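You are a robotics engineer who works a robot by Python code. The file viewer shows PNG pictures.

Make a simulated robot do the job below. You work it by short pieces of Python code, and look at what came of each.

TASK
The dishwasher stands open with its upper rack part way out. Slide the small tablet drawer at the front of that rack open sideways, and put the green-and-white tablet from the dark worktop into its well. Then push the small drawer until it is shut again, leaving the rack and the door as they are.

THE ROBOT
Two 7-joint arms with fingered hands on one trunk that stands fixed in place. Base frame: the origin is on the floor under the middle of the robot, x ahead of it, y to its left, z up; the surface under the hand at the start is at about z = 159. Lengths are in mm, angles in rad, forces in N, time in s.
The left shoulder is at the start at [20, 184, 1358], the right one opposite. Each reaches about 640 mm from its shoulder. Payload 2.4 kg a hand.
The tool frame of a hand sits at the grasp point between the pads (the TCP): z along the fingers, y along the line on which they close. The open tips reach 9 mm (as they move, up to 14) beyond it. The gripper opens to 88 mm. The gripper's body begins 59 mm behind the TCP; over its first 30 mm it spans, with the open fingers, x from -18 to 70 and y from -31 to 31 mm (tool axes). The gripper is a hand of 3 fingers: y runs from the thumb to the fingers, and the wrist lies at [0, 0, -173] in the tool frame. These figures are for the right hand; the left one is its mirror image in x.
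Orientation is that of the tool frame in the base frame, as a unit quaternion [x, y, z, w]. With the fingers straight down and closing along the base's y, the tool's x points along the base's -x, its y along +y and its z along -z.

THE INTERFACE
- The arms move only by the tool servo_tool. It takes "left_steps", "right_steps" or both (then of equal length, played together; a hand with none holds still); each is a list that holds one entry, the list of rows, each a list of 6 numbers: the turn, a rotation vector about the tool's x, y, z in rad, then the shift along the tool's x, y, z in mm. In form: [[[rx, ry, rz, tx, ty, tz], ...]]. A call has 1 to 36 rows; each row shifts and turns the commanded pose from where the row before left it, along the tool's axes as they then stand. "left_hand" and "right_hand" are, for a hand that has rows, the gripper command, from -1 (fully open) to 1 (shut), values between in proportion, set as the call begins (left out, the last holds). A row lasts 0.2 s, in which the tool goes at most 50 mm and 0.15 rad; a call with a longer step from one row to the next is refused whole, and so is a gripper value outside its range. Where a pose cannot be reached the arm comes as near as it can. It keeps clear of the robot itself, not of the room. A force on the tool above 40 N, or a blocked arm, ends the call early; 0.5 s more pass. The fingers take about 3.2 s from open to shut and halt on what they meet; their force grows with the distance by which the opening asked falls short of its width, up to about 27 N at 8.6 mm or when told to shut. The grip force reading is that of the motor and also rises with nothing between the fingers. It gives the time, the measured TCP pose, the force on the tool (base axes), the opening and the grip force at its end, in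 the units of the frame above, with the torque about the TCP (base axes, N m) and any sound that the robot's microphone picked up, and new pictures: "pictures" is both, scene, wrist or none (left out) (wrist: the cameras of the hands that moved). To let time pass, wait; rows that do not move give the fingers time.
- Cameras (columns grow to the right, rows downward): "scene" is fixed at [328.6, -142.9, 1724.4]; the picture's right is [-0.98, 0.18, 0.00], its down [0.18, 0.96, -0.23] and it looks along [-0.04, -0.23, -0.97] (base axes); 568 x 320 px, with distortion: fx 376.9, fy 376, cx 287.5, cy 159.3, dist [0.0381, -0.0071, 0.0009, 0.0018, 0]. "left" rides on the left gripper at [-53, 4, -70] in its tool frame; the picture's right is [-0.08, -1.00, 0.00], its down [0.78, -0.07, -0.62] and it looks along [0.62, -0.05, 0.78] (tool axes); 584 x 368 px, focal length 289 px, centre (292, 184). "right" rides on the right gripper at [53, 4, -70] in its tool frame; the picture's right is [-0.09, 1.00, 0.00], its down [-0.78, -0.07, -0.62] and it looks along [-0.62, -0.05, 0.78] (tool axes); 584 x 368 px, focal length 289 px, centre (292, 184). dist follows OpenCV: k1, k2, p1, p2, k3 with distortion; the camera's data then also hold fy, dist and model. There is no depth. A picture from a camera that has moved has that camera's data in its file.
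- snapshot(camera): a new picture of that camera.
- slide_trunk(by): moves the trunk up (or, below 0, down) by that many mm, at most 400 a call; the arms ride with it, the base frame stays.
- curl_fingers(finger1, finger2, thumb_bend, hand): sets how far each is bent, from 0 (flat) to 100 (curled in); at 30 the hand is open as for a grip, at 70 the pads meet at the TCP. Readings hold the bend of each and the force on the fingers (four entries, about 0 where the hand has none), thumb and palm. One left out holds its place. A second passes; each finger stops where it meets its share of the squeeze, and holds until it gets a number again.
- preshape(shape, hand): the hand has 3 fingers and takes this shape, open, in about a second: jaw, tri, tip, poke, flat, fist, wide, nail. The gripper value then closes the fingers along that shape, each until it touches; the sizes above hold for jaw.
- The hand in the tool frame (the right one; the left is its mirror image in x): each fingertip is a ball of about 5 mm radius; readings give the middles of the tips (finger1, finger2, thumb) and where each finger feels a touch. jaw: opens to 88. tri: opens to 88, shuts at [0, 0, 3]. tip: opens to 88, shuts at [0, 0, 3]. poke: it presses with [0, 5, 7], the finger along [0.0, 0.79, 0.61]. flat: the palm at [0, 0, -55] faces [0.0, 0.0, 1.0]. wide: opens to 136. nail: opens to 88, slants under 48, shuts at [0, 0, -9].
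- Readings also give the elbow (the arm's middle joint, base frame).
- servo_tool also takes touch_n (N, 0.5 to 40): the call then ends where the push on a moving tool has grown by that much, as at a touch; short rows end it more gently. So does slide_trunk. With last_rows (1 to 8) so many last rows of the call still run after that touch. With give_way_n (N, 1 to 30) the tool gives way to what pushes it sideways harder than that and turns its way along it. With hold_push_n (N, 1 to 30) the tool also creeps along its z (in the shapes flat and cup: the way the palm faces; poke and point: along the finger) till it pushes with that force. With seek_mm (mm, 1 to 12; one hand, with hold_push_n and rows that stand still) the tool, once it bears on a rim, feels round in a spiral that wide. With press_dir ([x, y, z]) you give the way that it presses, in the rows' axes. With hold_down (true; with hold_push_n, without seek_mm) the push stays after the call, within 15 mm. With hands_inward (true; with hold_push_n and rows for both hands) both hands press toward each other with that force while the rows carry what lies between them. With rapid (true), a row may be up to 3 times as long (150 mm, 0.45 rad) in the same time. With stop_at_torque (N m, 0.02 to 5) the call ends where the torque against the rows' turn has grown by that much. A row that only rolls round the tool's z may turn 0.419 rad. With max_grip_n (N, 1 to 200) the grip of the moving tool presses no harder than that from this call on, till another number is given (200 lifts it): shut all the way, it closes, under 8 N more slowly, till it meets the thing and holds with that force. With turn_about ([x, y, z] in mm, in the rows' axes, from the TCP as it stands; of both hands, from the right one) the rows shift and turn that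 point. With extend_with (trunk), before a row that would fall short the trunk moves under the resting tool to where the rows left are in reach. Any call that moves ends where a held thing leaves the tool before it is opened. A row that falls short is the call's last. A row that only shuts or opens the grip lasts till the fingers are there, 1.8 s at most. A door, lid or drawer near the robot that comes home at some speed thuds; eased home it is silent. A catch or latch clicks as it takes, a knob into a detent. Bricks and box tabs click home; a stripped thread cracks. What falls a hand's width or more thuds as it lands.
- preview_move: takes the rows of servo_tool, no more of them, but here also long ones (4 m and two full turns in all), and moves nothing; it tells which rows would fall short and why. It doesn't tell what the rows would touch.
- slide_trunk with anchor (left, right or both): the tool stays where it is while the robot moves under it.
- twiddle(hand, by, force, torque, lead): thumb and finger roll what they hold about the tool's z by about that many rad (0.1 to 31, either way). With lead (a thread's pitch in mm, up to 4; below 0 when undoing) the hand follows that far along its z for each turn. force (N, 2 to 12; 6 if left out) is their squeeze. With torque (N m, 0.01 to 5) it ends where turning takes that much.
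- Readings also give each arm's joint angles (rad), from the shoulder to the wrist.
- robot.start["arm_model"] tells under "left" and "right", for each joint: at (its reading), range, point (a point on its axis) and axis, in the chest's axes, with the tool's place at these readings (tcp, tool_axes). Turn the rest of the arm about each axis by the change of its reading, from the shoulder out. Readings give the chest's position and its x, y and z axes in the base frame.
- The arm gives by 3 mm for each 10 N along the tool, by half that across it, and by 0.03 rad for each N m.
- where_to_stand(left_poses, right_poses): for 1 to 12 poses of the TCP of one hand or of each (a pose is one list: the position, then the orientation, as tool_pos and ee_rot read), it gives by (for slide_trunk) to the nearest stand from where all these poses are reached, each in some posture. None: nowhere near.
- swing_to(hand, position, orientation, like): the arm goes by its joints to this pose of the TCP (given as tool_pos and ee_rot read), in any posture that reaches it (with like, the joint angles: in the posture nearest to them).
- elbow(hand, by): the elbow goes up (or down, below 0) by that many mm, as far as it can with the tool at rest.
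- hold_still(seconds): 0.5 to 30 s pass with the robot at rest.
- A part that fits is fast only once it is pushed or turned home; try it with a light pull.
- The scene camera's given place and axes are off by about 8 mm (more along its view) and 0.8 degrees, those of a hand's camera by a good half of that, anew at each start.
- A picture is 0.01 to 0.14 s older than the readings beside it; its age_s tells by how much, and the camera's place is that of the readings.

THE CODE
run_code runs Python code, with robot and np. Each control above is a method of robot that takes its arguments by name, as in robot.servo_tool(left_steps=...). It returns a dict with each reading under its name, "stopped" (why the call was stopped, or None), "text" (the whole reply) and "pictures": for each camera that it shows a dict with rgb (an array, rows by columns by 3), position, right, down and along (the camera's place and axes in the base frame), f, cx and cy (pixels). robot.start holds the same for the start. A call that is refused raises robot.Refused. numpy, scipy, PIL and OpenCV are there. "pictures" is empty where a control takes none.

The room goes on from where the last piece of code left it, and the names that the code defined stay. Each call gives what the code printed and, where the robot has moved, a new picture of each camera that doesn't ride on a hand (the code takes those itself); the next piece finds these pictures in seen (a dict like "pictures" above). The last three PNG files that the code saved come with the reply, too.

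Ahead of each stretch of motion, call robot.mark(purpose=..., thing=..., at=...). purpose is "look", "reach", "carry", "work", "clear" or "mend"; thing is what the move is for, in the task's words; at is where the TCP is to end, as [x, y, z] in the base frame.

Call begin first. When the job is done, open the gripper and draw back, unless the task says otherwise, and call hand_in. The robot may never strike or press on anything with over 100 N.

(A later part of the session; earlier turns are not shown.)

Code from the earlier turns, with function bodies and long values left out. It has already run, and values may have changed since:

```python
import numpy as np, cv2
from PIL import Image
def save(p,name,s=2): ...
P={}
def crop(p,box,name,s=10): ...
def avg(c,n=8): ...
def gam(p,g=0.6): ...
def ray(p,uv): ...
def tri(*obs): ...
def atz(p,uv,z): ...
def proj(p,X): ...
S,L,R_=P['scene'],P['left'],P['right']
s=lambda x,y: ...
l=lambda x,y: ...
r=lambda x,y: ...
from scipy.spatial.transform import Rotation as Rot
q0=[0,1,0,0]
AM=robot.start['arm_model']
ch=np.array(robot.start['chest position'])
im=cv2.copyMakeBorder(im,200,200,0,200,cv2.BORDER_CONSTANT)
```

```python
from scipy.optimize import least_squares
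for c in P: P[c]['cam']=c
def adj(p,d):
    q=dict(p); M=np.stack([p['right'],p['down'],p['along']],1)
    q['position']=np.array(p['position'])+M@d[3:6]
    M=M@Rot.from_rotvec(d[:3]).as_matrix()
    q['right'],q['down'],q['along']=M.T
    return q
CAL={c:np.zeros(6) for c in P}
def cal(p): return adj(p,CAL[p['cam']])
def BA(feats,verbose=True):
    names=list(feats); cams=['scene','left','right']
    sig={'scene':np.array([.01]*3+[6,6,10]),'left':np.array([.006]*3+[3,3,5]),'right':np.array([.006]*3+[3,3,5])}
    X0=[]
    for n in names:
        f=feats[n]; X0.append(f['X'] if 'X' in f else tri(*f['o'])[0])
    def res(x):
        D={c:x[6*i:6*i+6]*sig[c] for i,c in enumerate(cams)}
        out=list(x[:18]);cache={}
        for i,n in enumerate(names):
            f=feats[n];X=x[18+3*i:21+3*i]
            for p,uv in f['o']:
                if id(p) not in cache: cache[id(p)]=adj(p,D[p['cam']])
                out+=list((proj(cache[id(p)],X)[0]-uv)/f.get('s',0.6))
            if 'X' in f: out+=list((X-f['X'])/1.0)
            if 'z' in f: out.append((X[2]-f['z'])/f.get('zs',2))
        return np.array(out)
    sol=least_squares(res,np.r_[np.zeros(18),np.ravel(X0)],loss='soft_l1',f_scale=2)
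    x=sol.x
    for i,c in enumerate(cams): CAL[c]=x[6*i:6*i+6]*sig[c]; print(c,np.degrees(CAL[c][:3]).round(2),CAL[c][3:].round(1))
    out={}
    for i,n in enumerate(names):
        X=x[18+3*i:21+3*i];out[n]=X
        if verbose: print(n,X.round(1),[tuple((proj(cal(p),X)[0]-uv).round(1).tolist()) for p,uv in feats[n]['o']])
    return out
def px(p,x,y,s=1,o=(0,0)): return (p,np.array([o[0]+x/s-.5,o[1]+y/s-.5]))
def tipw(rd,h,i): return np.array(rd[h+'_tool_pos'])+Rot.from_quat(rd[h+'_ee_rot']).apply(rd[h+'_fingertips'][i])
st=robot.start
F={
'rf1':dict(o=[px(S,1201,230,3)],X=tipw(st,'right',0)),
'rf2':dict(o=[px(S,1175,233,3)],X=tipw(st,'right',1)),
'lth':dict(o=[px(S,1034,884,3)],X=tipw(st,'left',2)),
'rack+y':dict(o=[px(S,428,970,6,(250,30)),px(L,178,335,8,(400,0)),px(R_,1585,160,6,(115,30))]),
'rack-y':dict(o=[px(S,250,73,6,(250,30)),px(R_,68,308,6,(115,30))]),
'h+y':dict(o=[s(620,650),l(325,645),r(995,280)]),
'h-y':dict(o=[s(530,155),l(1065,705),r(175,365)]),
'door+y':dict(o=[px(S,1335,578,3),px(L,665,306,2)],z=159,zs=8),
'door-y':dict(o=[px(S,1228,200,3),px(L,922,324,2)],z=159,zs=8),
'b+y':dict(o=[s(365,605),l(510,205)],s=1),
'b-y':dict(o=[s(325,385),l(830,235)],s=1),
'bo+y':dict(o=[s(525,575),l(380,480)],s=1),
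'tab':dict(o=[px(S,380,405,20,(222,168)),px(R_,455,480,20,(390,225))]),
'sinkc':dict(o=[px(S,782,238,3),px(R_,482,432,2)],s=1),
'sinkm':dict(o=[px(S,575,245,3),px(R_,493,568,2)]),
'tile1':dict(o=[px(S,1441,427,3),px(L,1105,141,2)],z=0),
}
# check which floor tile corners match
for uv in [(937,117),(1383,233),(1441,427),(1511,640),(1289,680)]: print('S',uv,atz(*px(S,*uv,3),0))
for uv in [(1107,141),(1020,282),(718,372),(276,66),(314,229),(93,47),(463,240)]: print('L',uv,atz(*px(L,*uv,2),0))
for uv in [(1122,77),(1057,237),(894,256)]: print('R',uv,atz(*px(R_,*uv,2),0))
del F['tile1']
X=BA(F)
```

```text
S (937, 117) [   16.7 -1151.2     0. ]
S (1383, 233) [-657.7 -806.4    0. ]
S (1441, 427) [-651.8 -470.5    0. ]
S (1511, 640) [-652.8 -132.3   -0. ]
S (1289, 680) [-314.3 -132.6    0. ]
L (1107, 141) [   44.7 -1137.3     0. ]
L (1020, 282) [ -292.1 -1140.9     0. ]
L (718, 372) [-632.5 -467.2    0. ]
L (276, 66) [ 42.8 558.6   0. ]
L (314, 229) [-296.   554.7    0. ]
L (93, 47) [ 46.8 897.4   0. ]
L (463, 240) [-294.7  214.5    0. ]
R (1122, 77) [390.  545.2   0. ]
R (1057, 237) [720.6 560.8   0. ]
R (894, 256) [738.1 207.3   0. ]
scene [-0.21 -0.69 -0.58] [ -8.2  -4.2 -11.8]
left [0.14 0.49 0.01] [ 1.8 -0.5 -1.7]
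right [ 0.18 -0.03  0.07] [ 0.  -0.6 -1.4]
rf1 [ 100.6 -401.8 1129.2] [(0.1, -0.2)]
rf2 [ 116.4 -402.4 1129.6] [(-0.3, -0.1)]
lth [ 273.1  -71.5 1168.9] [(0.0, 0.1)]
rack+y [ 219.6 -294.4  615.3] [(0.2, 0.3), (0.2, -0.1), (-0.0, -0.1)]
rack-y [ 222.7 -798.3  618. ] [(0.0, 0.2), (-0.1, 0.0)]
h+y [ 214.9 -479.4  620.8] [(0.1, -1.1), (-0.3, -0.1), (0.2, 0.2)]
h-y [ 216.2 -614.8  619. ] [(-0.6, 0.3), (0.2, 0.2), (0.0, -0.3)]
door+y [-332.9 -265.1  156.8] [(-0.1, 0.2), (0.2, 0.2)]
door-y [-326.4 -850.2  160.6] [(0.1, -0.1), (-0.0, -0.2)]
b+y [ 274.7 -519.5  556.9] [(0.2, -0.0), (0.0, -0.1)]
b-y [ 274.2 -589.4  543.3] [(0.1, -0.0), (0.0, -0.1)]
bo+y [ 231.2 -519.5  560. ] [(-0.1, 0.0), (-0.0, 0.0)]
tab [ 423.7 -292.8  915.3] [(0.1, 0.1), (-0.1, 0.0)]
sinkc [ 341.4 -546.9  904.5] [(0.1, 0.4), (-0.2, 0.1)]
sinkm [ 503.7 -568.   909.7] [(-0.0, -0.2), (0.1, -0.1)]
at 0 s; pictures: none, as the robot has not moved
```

```python
last=robot.start
def pose(rd=None):
    rd=rd or last
    return np.array(rd['right_tool_pos'],float),Rot.from_quat(rd['right_ee_rot'])
CMD=list(pose())
def rows_to(wps,start=None,step=35,rstep=0.12,ease=True):
    p,R=start or CMD
    rows=[]
    for wp in wps:
        p1,R1=np.array(wp[0],float),wp[1]; stp=wp[2] if len(wp)>2 else step
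        rv=(R.inv()*R1).as_rotvec()
        n=max(1,int(np.ceil(np.linalg.norm(p1-p)/stp)),int(np.ceil(np.linalg.norm(rv)/rstep)))
        pa,Ra=p,R
        for i in range(1,n+1):
            pb=p+(p1-p)*i/n;Rb=R*Rot.from_rotvec(rv*i/n)
            rows.append([*(Ra.inv()*Rb).as_rotvec(),*Ra.inv().apply(pb-pa)])
            pa,Ra=pb,Rb
        p,R=p1,R1
    return [[float(v) for v in r_] for r_ in rows]
def show(rd):
    for k in ['stopped','t','right_tool_pos','right_ee_rot','right_ft_force','right_gripper_width','right_finger_force','right_finger forces','right_fingertips','right_joint angles','right_elbow','chest position']:
        if k in rd: print(k,np.round(rd[k],3).tolist() if k!='stopped' else rd[k])
    for ln in rd['text'].split('\n'):
        if not ln.startswith(('left_','right_','t:','chest','trunk')): print('>>',ln[:300])
def go(wps,**kw):
    global last,CMD
    rows=rows_to(wps)
    rows+= [[0.]*6]*kw.pop('still',0)
    last=robot.servo_tool(right_steps=[rows],**kw)
    CMD=[np.array(wps[-1][0],float),wps[-1][1]] if not last['stopped'] else list(pose())
    show(last);return last
def trunk(by,**kw):
    global last,CMD
    last=robot.slide_trunk(by=by,**kw);CMD=list(pose());show(last)
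def snap(c='right',n=4):
    p=avg(c,n);p['cam']=c;return p
R0=Rot.from_quat([0,1,0,0])
print(robot.preview_move(right_steps=[rows_to([([228,-505,1133],R0)])])['text'])
robot.mark(purpose='reach',thing='small tablet drawer',at=[228,-505,733])
go([([228,-505,1133],R0)])
R1=snap()
trunk(-400)
R2=snap()
save(gam(R1,.8),'a.png');save(gam(R2,.8),'b.png',3)
```

```text
every row is in reach
right fingertips at the last pose, as now bent (base frame): [[220.0, -456.0, 1130.0], [236.0, -456.0, 1130.0], [228.0, -555.0, 1131.0]]
stopped None
t 1.3
right_tool_pos [226.9, -506.9, 1131.3]
right_ee_rot [0.001, 1.0, 0.001, 0.0]
right_ft_force [-0.3, 0.2, -0.3]
right_gripper_width 87.7
right_finger_force 0.0
right_finger forces [0.0, 0.0, 0.0, 0.1, 0.1, 0.0]
right_fingertips [[8.2, 49.1, 4.0], [-8.2, 48.6, 3.9], [0.3, -50.8, 3.7]]
right_joint angles [1.909, 0.466, -1.051, 1.393, -2.063, 1.005, -0.058]
right_elbow [217.4, -312.8, 1412.7]
chest position [-0.5, -1.6, 1358.7]
>> right joints allow a turn about the tool's z of: [3.142, -3.316]
stopped None
t 6.8
right_tool_pos [228.1, -505.5, 732.6]
right_ee_rot [0.0, 1.0, 0.0, 0.001]
right_ft_force [0.7, 0.1, 0.2]
right_gripper_width 87.7
right_finger_force 0.1
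right_finger forces [0.0, 0.0, 0.0, 0.0, 0.1, 0.0]
right_fingertips [[8.2, 49.1, 4.0], [-8.2, 48.6, 3.9], [0.3, -50.8, 3.7]]
right_joint angles [1.923, 0.468, -1.044, 1.401, -2.077, 0.993, -0.058]
right_elbow [216.1, -311.3, 1016.8]
chest position [-2.0, -0.9, 957.1]
at 7 s; pictures: scene, a.png, b.png
```

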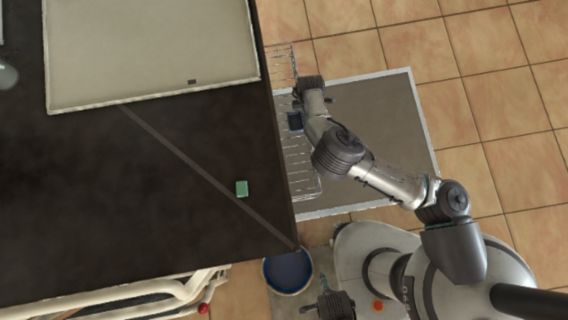

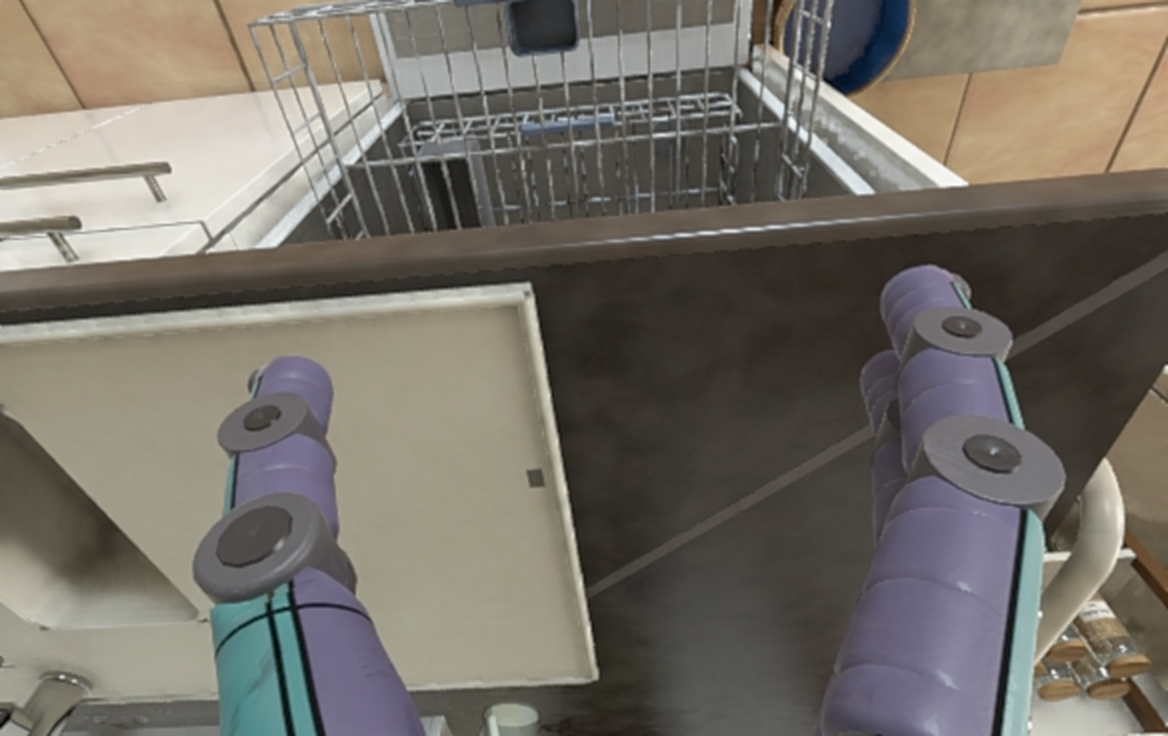

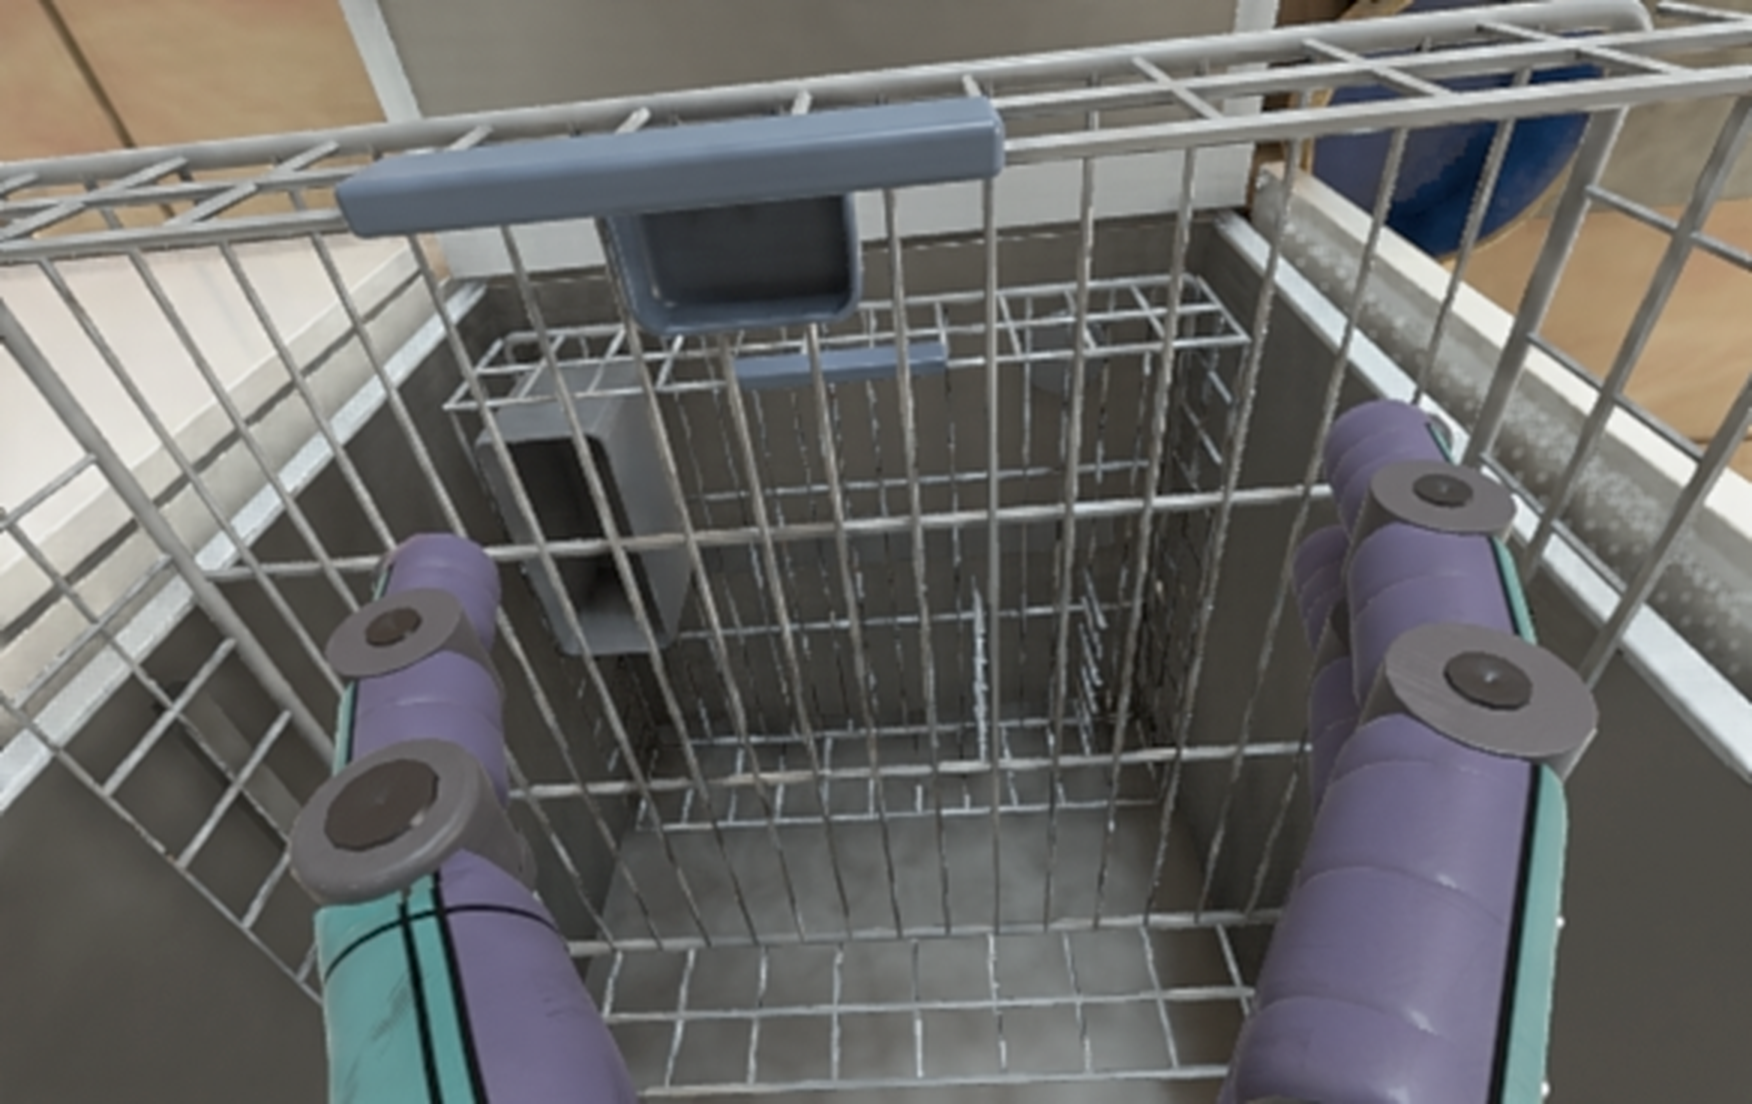

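```python
L2=snap('left',6);S2=snap('scene');R2=snap('right',8);rd2=last
crop(gam(R2,.55),(185,45,305,125),'a.png',12)
crop(gam(R1,.55),(240,0,305,40),'b.png',18)
save(gam(L2,.7),'c.png',3)
```

```text
at 7 s; pictures: a.png, b.png, c.png
```

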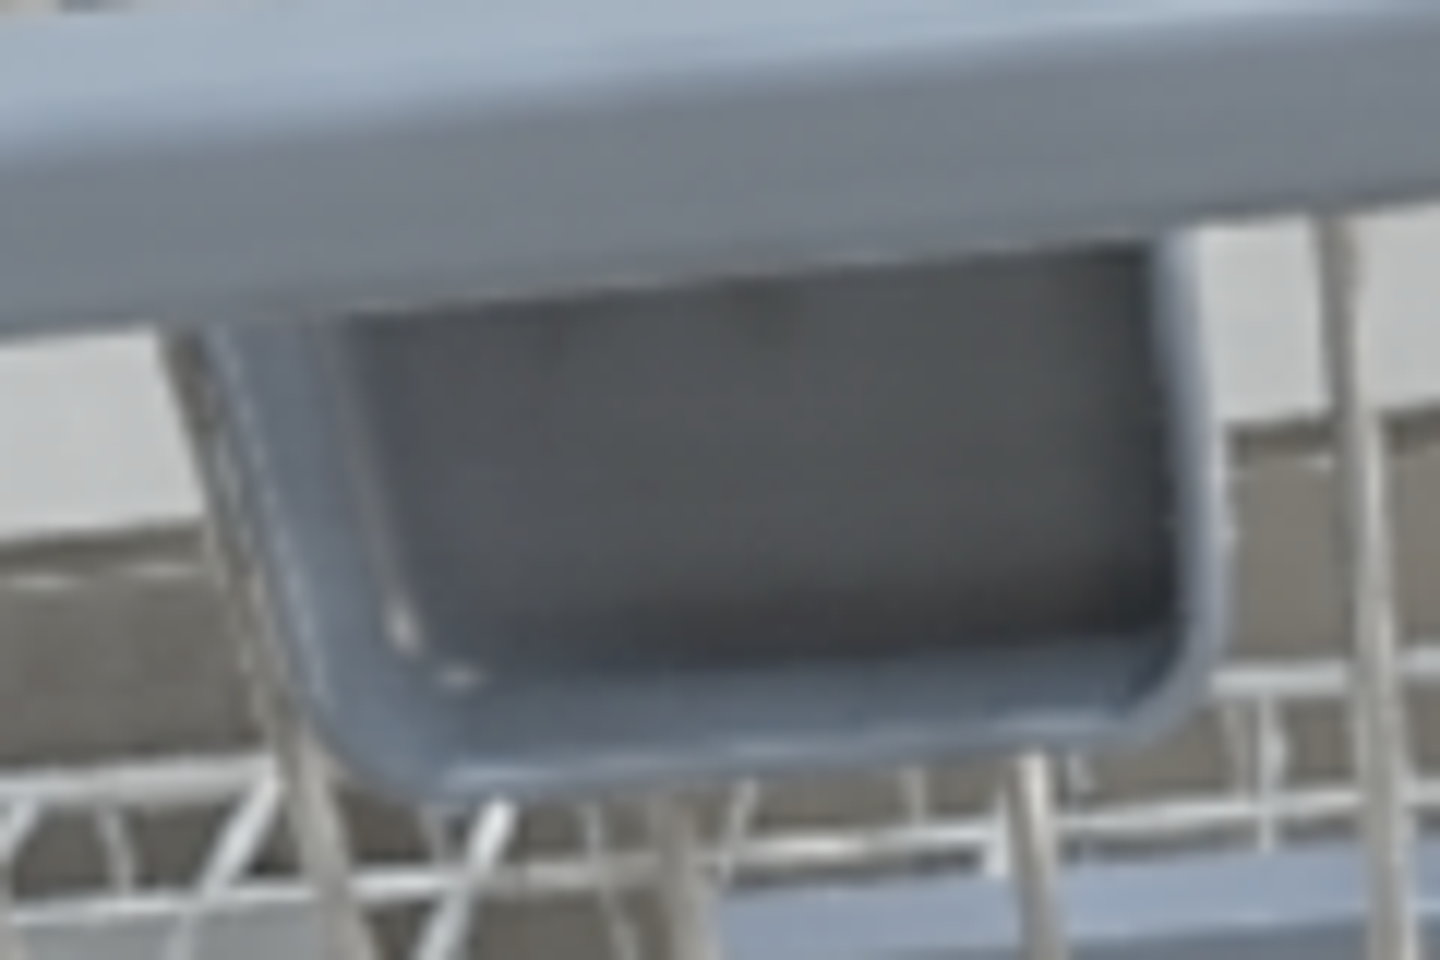

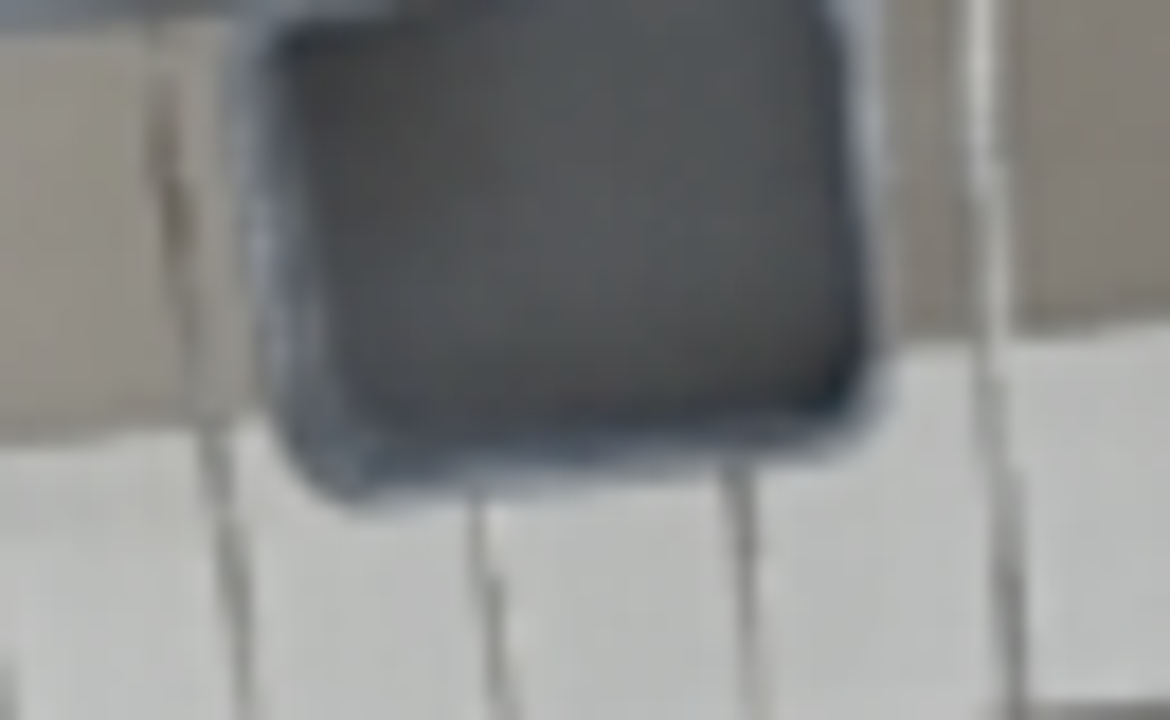

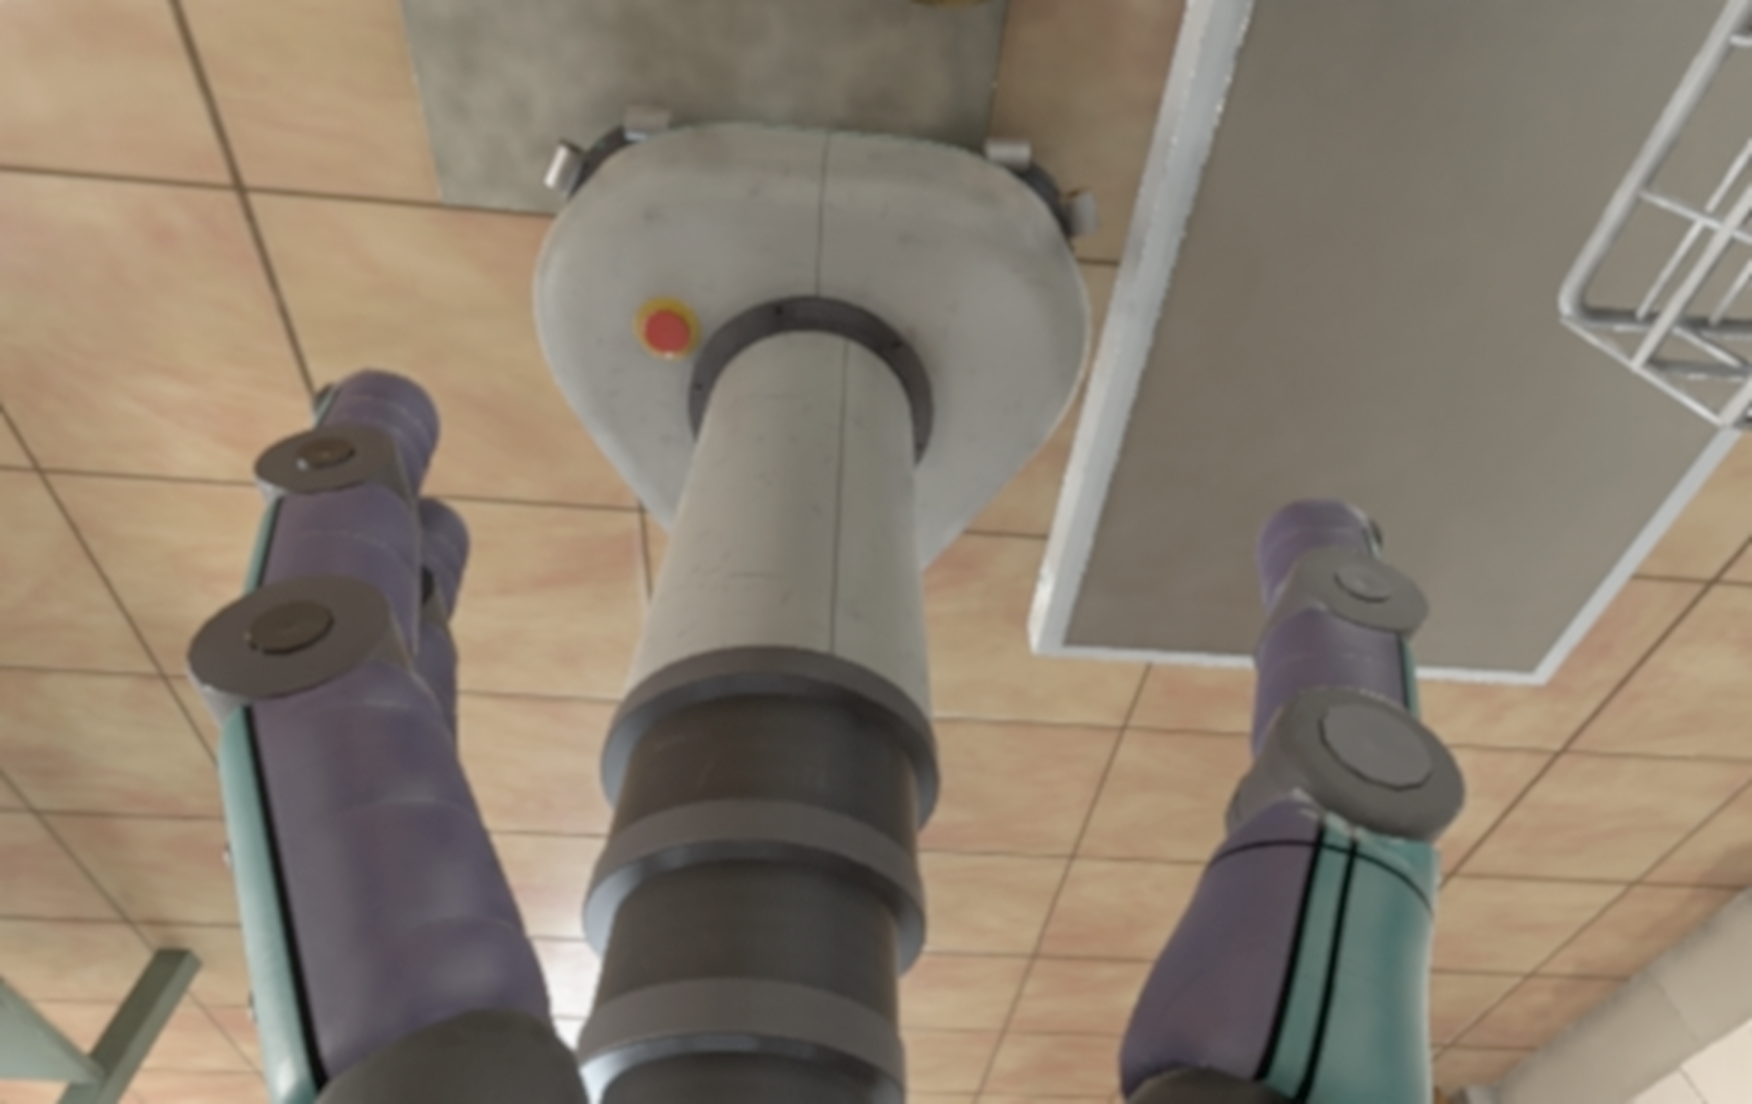

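```python
F['h+y']['o'].append(px(R2,998,122,3)); F['h-y']['o'].append(px(R2,337,198,3))
F['rack-y']['o'].append(px(R1,249,25,2))
F['sinkc']['o'].append(px(R1,531,284,2)); F['sinkm']['o'].append(px(R1,535,478,2))
F['rack+y']['o'].append(px(L2,1727,424,3))
F['door+y']['o'].append(px(L2,1040,655,3));F['door-y']['o'].append(px(L2,1546,685,3))
F['lowh+y']=dict(o=[px(R2,945,368,3),px(R1,614,124,2),r(1090,745)],s=1)
F['lowrack-y']=dict(o=[px(R2,445,407,3),px(R_,478,480,6,(115,30))],s=1)
F['cross-y']=dict(o=[px(R2,203,574,3),px(R_,322,598,6,(115,30)),px(R1,343,167,2)],s=1)
F['rackbot+y']=dict(o=[px(R2,1640,8,3),px(R_,1518,94,6,(115,30)),px(L2,1570,308,3),px(L,75,255,8,(400,0))],s=1.5)
F['trayc-y']=dict(o=[px(R2,370,785,12,(185,45)),px(R1,310,480,18,(240,0)),l(828,232),s(328,388)],s=1)
F['trayc+y']=dict(o=[px(R2,1190,712,12,(185,45)),px(R1,865,440,18,(240,0))],s=1)
X=BA(F)
def plane_line_y(obs):
    # line parallel to y seen in several pictures -> x,z
    A=[];b=[]
    for p,uv in obs:
        o,d=ray(cal(p),uv);n=np.array([d[2],-d[0]]);n/=np.linalg.norm(n);A.append(n);b.append(n@o[[0,2]])
    x=np.linalg.lstsq(np.array(A),np.array(b),rcond=None)[0];return x.round(1),(np.array(A)@x-b).round(1)
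print('worktop lower edge',plane_line_y([px(R_,600,372,2),px(R1,600,219,2)]))
print('worktop upper edge',plane_line_y([px(R_,700,389,2),px(R1,700,237,2),px(S,838,400,3)]))
crop(gam(S2,.7),(260,50,400,200),'a.png',7)
RF=Rot.from_rotvec([0,0,np.pi])*R0
def Ry(a): return Rot.from_rotvec([0,0,a])*R0
rows=rows_to([([232,-530,705],Ry(np.pi/2)),([245,-550,670],RF)],rstep=0.145)
print(len(rows),robot.preview_move(right_steps=[rows])['text'])
```

```text
scene [-0.38 -0.63 -0.42] [ -8.6  -6.4 -11.2]
left [ 0.17  0.31 -0.01] [ 1.8 -0.  -3.6]
right [ 0.3  -0.07  0.26] [ 0.  -0.7  0.9]
rf1 [ 100.4 -401.6 1129.2] [(-0.0, -0.3)]
rf2 [ 116.3 -402.2 1129.5] [(-0.4, -0.2)]
lth [ 273.3  -71.8 1168.8] [(0.2, 0.2)]
rack+y [ 219.8 -293.7  611.3] [(-0.0, 0.4), (-0.1, -0.5), (-0.1, -0.6), (0.2, 0.1)]
rack-y [ 220.2 -795.8  619.3] [(0.4, -0.0), (-0.4, -0.2), (0.4, 0.3)]
h+y [ 214.4 -480.3  616.9] [(-0.1, -1.5), (-0.5, -0.1), (-0.5, -0.3), (0.2, 0.1)]
h-y [ 216.1 -613.7  618. ] [(-0.9, 0.3), (0.1, 0.1), (0.3, 0.0), (-0.1, -0.1)]
door+y [-331.2 -260.4  160.9] [(0.0, 0.3), (0.2, 0.4), (0.0, -0.3)]
door-y [-325.8 -843.3  163.9] [(0.2, -0.0), (-0.1, 0.1), (0.1, -0.3)]
b+y [ 274.6 -518.   556.6] [(-0.0, 0.0), (-0.0, 0.0)]
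b-y [ 274.  -587.7  543.1] [(-0.1, 0.0), (-0.0, 0.1)]
bo+y [ 231.1 -517.9  559.7] [(-0.3, 0.0), (-0.0, 0.1)]
tab [ 423.9 -293.7  913.6] [(-0.1, -0.1), (0.1, -0.0)]
sinkc [ 338.8 -546.9  903.2] [(0.8, 0.2), (-0.5, -0.8), (0.3, 1.0)]
sinkm [ 502.5 -568.7  906.5] [(0.3, 0.1), (0.1, -0.7), (-0.1, 0.9)]
lowh+y [ 410.3 -480.3  326.1] [(-0.0, 0.4), (-0.7, 0.0), (0.9, -0.8)]
lowrack-y [ 422.5 -804.6  296.8] [(0.1, 0.1), (-0.1, -0.2)]
cross-y [ 377.3 -799.6  522.1] [(-0.2, -0.1), (-0.4, -0.4), (0.8, 0.6)]
rackbot+y [ 221.7 -297.3  525.6] [(-0.0, 0.2), (-0.1, 0.8), (-0.7, 0.5), (1.0, 0.0)]
trayc-y [ 274.7 -577.9  556.5] [(-0.2, -0.6), (0.4, 1.4), (0.6, 0.6), (-0.1, 1.1)]
trayc+y [ 273.2 -516.4  561.1] [(-0.2, -0.0), (0.4, 0.0)]
worktop lower edge (array([311.3, 880.3]), array([-0., -0.]))
worktop upper edge (array([319.1, 897.5]), array([-0.3,  0.5, -0.2]))
22 every row is in reach
right fingertips at the last pose, as now bent (base frame): [[252.0, -599.0, 666.0], [236.0, -599.0, 666.0], [244.0, -500.0, 667.0]]
at 7 s; pictures: scene, a.png
```

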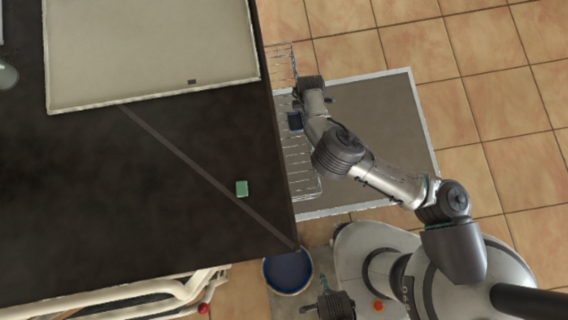

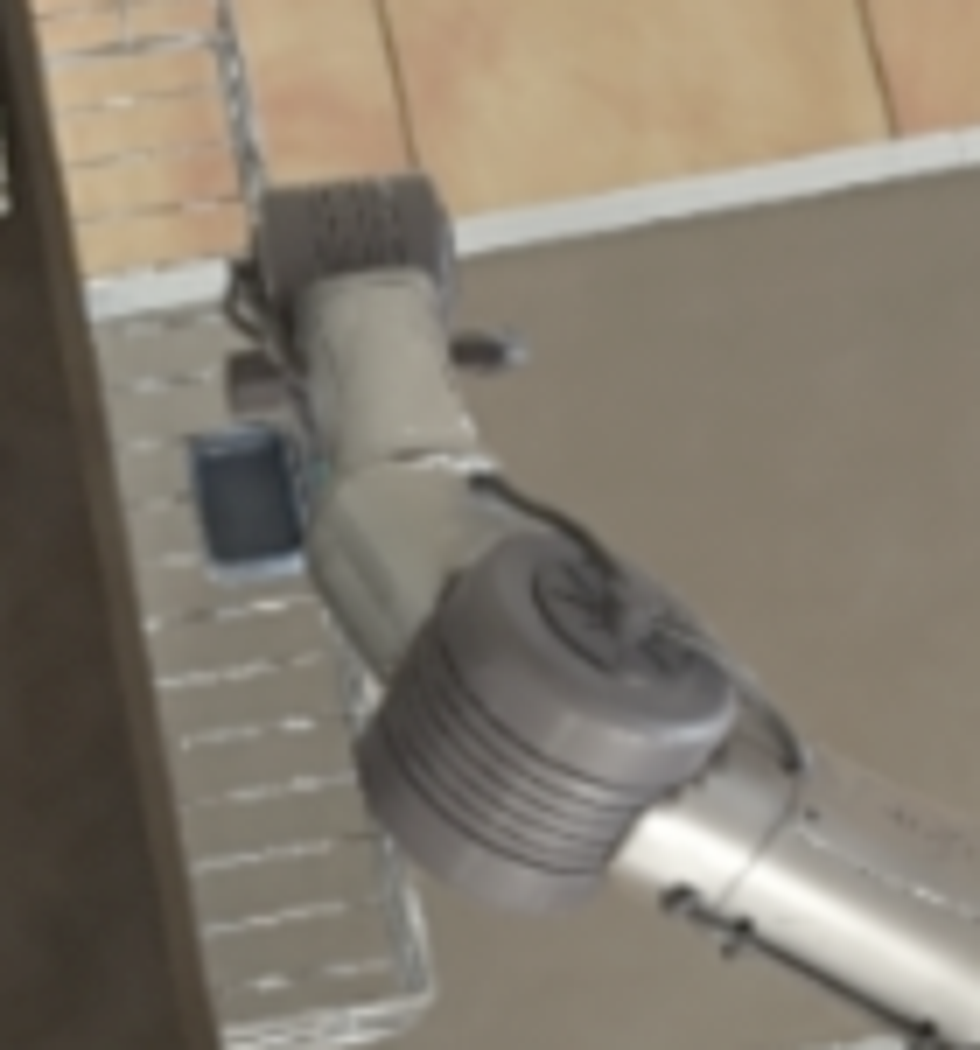

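```python
def ctri(*obs): return tri(*[(cal(p),uv) for p,uv in obs])
print('frame +y bottom',ctri(px(R2,1215,220,3),px(R1,733,68,2),px(R_,1412,252,6,(115,30))))
print('frame -y bottom',ctri(px(R2,487,283,3),px(R1,404,101,2),px(R_,505,335,6,(115,30))))
def atx(p,uv,x):
    o,d=ray(cal(p),uv);return (o+d*(x-o[0])/d[0]).round(1)
for x in (340,360,380): print(atx(*px(R_,800,348,2),x),atx(*px(R_,245,391,2),x),atx(*px(R_,886,346,2),x))
# bump on the hand, in the tool frame
Sa=cal(S);Sb=dict(cal(S2));Sb['position']=Sb['position']-(np.array(rd2['right_tool_pos'])-np.array(st['right_tool_pos']))
b,e=tri((Sa,px(S,1125,106,3)[1]),(Sb,px(S,232,415,7,(260,50))[1]));print(R0.inv().apply(b-st['right_tool_pos']),e)
print(robot.where_to_stand(right_poses=[[252,-547,550]+RF.as_quat().tolist()])['text'])
for lean in (0,10,15,20):
    Rl=Rot.from_rotvec([-np.radians(lean),0,0])*RF
    print(lean,Rl.apply([0,0,1]).round(2),[robot.where_to_stand(right_poses=[[252,y,550]+Rl.as_quat().tolist()])['text'] for y in (-487,-547,-587,-617)])
```

```text
frame +y bottom (array([ 386.9, -276.6,  170.2]), [2.9, 2.8, 2.9])
frame -y bottom (array([ 391.5, -820. ,  151.8]), [2.8, 5.2, 2.4])
[ 340.  -301.   831.7] [ 340.  -755.2  836.2] [ 340.  -236.5  837. ]
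[ 360.  -290.7  805.6] [ 360.  -776.9  810.5] [ 360.  -221.7  811.3]
[ 380.  -280.4  779.6] [ 380.  -798.6  784.8] [ 380.  -206.9  785.7]
[-42.9   7.9 -71.5] [1.3, 1.3]
by: None
0 [ 0.  0. -1.] ['by: -100.0', 'by: None', 'by: None', 'by: None']
10 [ 0.   -0.17 -0.98] ['by: -100.0', 'by: -100.0', 'by: None', 'by: None']
15 [ 0.   -0.26 -0.97] ['by: -100.0', 'by: -100.0', 'by: None', 'by: None']
20 [ 0.   -0.34 -0.94] ['by: -100.0', 'by: -100.0', 'by: -100.0', 'by: None']
at 7 s; pictures: scene
```

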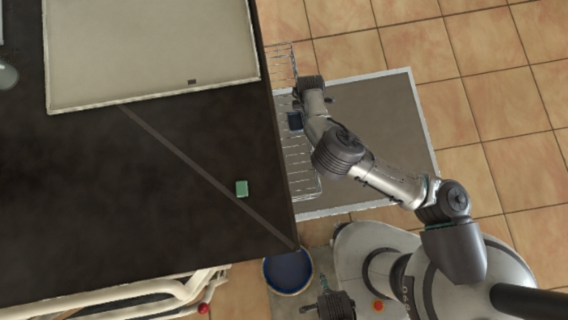

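```python
wps=[([236,-527,720],Ry(np.pi/2)),([251,-547,706],RF)]
rows=rows_to(wps);print(len(rows),robot.preview_move(right_steps=[rows])['text'])
robot.mark(purpose='reach',thing='small tablet drawer',at=[251,-547,706])
go(wps,still=1)
R3=snap('right',6);S3=snap('scene');rd3=last
save(gam(R3,.7),'a.png',3);crop(gam(S3,.7),(260,50,400,200),'b.png',7)
```

```text
28 every row is in reach
right fingertips at the last pose, as now bent (base frame): [[258.0, -596.0, 702.0], [242.0, -596.0, 702.0], [250.0, -497.0, 703.0]]
stopped None
t 12.7
right_tool_pos [249.8, -547.6, 705.4]
right_ee_rot [1.0, 0.0, -0.003, 0.001]
right_ft_force [0.0, 0.8, 0.3]
right_gripper_width 87.7
right_finger_force 0.2
right_finger forces [0.0, 0.0, 0.0, 0.0, 0.0, 0.1]
right_fingertips [[8.2, 49.1, 4.0], [-8.2, 48.6, 3.9], [0.3, -50.8, 3.7]]
right_joint angles [1.864, 0.794, -0.668, 0.894, -2.602, 0.977, -2.812]
right_elbow [172.0, -365.2, 983.8]
chest position [-2.0, -1.0, 957.1]
>> right joints allow a turn about the tool's z of: [5.934, -0.175]
at 13 s; pictures: scene, a.png, b.png
```

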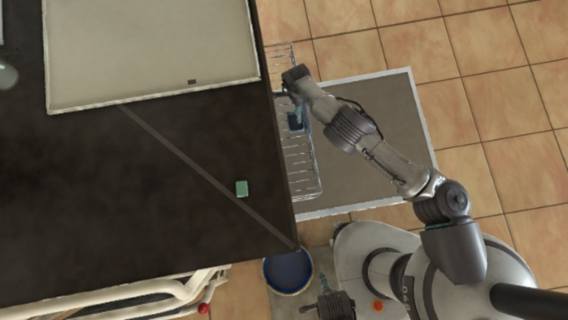

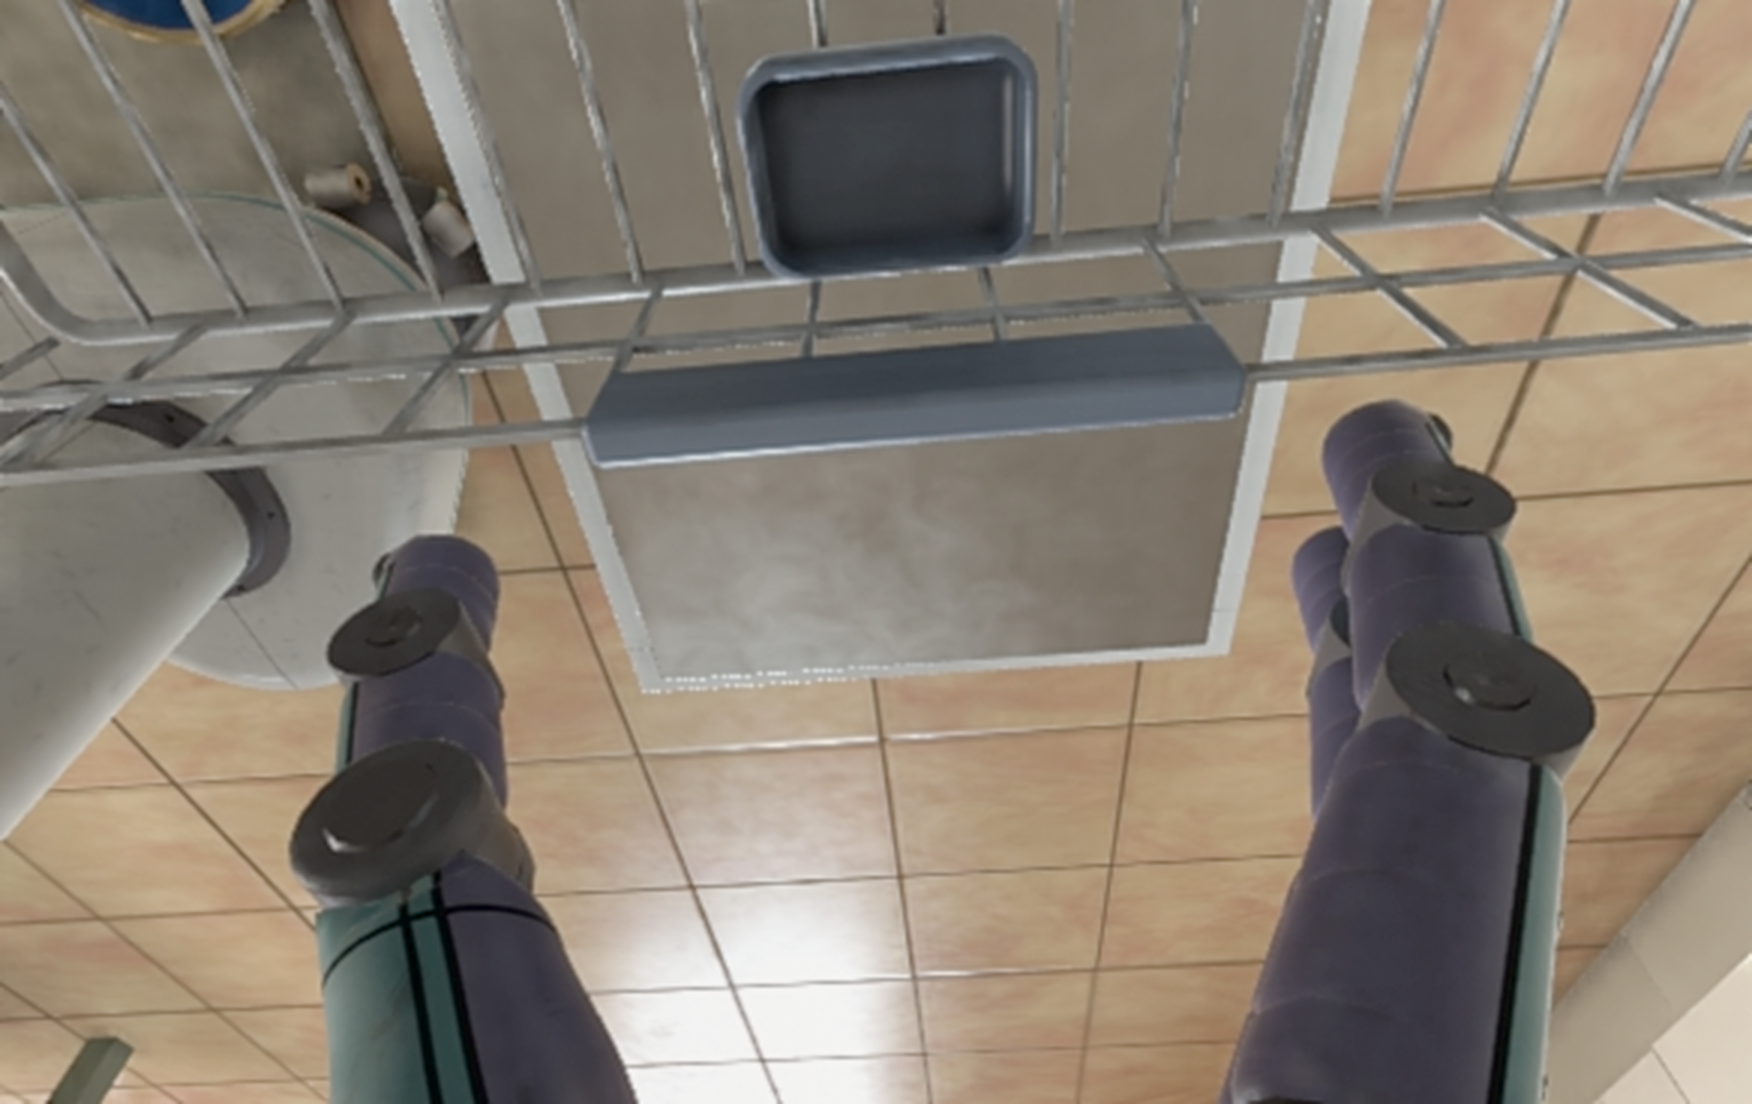

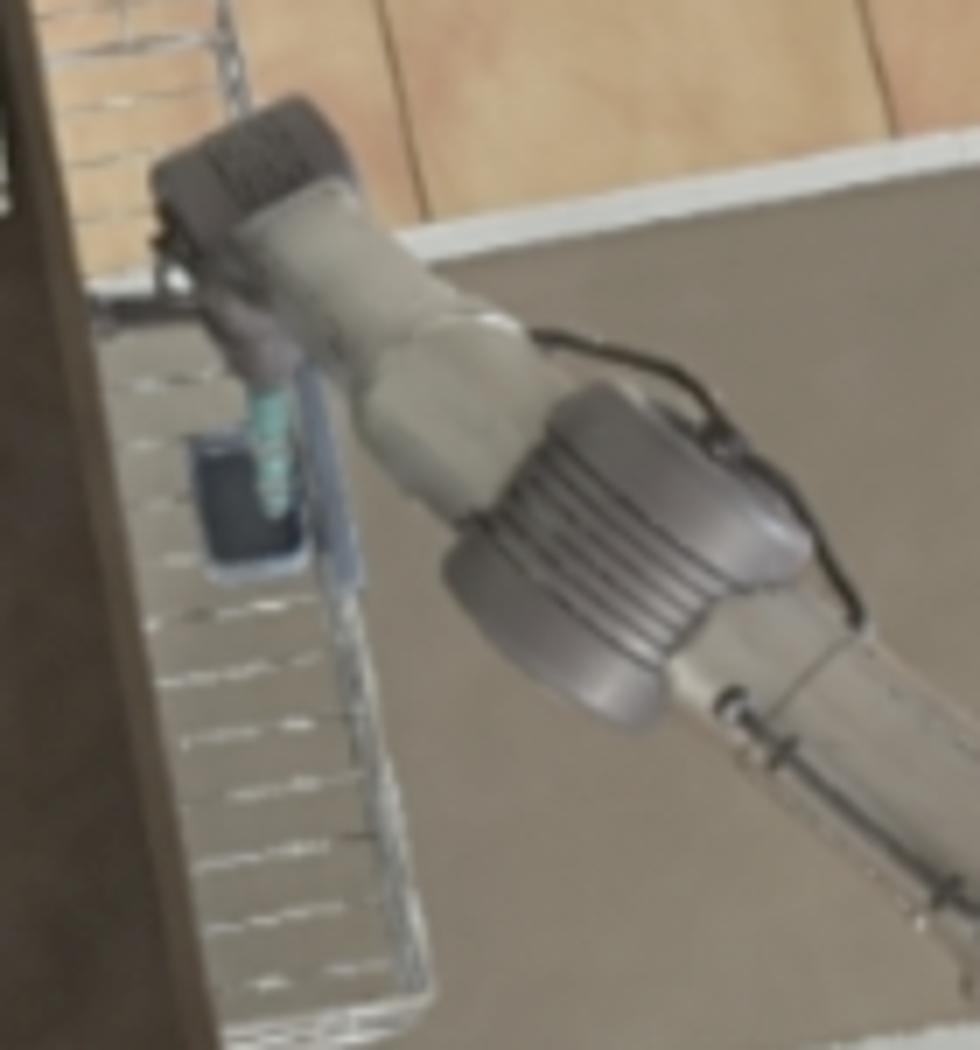

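```python
for n,a,b in [('w443',(458,355),(1172,88)),('w401',(282,372),(1370,68)),('w359',(120,388),(1572,48)),('w651',(1380,282),(255,185)),('w693',(1578,265),(95,200))]:
    F[n]=dict(o=[px(R3,*a,3),px(R2,*b,3)],s=1)
F['h+y']['o'].append(px(R3,596,465,3)); F['h-y']['o'].append(px(R3,1240,413,3))
F['door+y']['o'].append(px(R3,642,693,3));F['door-y']['o'].append(px(R3,1228,654,3))
F['rackbot+y']['o'].append(px(R3,62,326,3))
F['trayc-y']['o'].append(px(R3,1024,46,3));F['trayc+y']['o'].append(px(R3,748,70,3))
F['rth3']=dict(o=[px(S3,275,506,7,(260,50))],X=tipw(rd3,'right',2))
X=BA(F)
def rrect(c,lx,ly,r_,z,n=6):
    pts=[]
    for sx,sy,a0 in [(1,1,0),(-1,1,90),(-1,-1,180),(1,-1,270)]:
        for a in np.radians(np.linspace(a0,a0+90,n)):
            pts.append([c[0]+sx*(lx/2-r_)+r_*np.cos(a),c[1]+sy*(ly/2-r_)+r_*np.sin(a),z])
    return np.array(pts)
def over(p,box,polys,name,s=10,g=.6):
    im=np.array(Image.fromarray(gam(p,g)['rgb']).crop(box).resize(((box[2]-box[0])*s,(box[3]-box[1])*s),Image.BICUBIC))
    cols=[(255,0,0),(0,255,0),(255,255,0),(0,255,255)]
    for i,pl in enumerate(polys):
        uv=(proj(cal(p),np.array(pl,float))+.5-box[:2])*s
        cv2.polylines(im,[uv.round().astype(np.int32)],True,cols[i%4],1,cv2.LINE_AA)
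        if len(uv)==1: cv2.circle(im,tuple(uv[0].round().astype(int).tolist()),4,cols[i%4],-1)
    Image.fromarray(im).save(name)
pl=[rrect((252,-547),50,68,9,560),rrect((252,-547),46,64,7,540)]
over(R3,(235,0,360,105),pl,'a.png');over(R2,(185,45,305,125),pl,'b.png');over(L,(484,0,584,80),pl,'c.png')
```

```text
scene [-0.23 -0.51 -0.31] [ -9.6  -5.3 -10.3]
left [0.08 0.33 0.08] [ 1.5  0.9 -3.4]
right [ 0.3  -0.05  0.15] [-2.  -2.8 -0.1]
rf1 [ 100.1 -401.6 1129.3] [(-0.2, -0.3)]
rf2 [ 115.9 -402.2 1129.6] [(-0.6, -0.1)]
lth [ 273.5  -72.1 1168.8] [(0.3, 0.3)]
rack+y [ 217.6 -295.5  610.6] [(0.2, 0.2), (0.2, -0.5), (0.0, -0.4), (0.0, 0.1)]
rack-y [ 218.  -797.   620.9] [(0.2, -0.1), (-0.5, -0.1), (0.4, 0.2)]
h+y [ 211.9 -482.2  616.5] [(0.0, -1.6), (-0.4, -0.2), (-0.4, -0.4), (0.3, 0.2), (0.2, 0.0)]
h-y [ 213.7 -615.2  618.2] [(-0.9, 0.2), (0.1, 0.0), (0.5, -0.1), (-0.0, -0.1), (0.1, 0.0)]
door+y [-329.2 -258.7  168.9] [(-0.1, 0.9), (0.0, 0.2), (0.1, 0.2), (0.4, -0.2)]
door-y [-329.5 -844.3  165.8] [(0.2, -0.0), (-0.1, 0.1), (0.1, -0.2), (0.0, -0.1)]
b+y [ 272.2 -519.8  556.2] [(0.0, -0.0), (0.0, -0.0)]
b-y [ 271.5 -589.4  543.1] [(-0.1, 0.0), (-0.0, 0.0)]
bo+y [ 228.7 -519.5  559.6] [(-0.2, 0.0), (-0.0, 0.1)]
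tab [ 422.8 -294.7  911.9] [(0.1, 0.1), (-0.1, 0.0)]
sinkc [ 337.2 -548.8  901.8] [(0.8, 0.1), (-0.5, -0.9), (0.3, 1.2)]
sinkm [ 500.9 -570.3  905.5] [(0.3, 0.1), (0.0, -0.8), (-0.1, 1.0)]
lowh+y [ 407.9 -482.3  325.7] [(-0.1, 0.4), (-0.6, 0.0), (0.9, -0.8)]
lowrack-y [ 421.1 -807.   295.7] [(0.1, 0.1), (-0.1, -0.2)]
cross-y [ 375.6 -801.7  521.5] [(-0.2, -0.1), (-0.4, -0.4), (0.9, 0.7)]
rackbot+y [ 219.3 -298.8  525.2] [(0.7, 0.7), (0.2, 1.0), (-0.7, 0.8), (1.1, 0.1), (0.9, -0.4)]
trayc-y [ 272.4 -579.4  556.2] [(0.2, -0.5), (0.8, 1.4), (0.4, 0.4), (-0.1, 1.2), (0.4, 0.1)]
trayc+y [ 272.9 -518.6  555.2] [(-0.2, -0.2), (0.5, 0.7), (0.1, 0.1)]
w443 [ 218.4 -435.9  568.7] [(-0.3, -0.0), (-0.3, -0.1)]
w401 [ 218.1 -390.2  569.6] [(-0.1, 0.0), (-0.1, -0.1)]
w359 [ 217.4 -345.7  569.8] [(-1.3, 0.2), (-1.1, -0.8)]
w651 [ 219.3 -661.4  573.3] [(0.4, 0.2), (0.5, -0.1)]
w693 [ 219.7 -705.7  572.4] [(-1.1, -0.6), (-1.2, 0.5)]
rth3 [ 250.2 -496.2  701.4] [(0.0, -0.8)]
at 13 s; pictures: a.png, b.png, c.png
```

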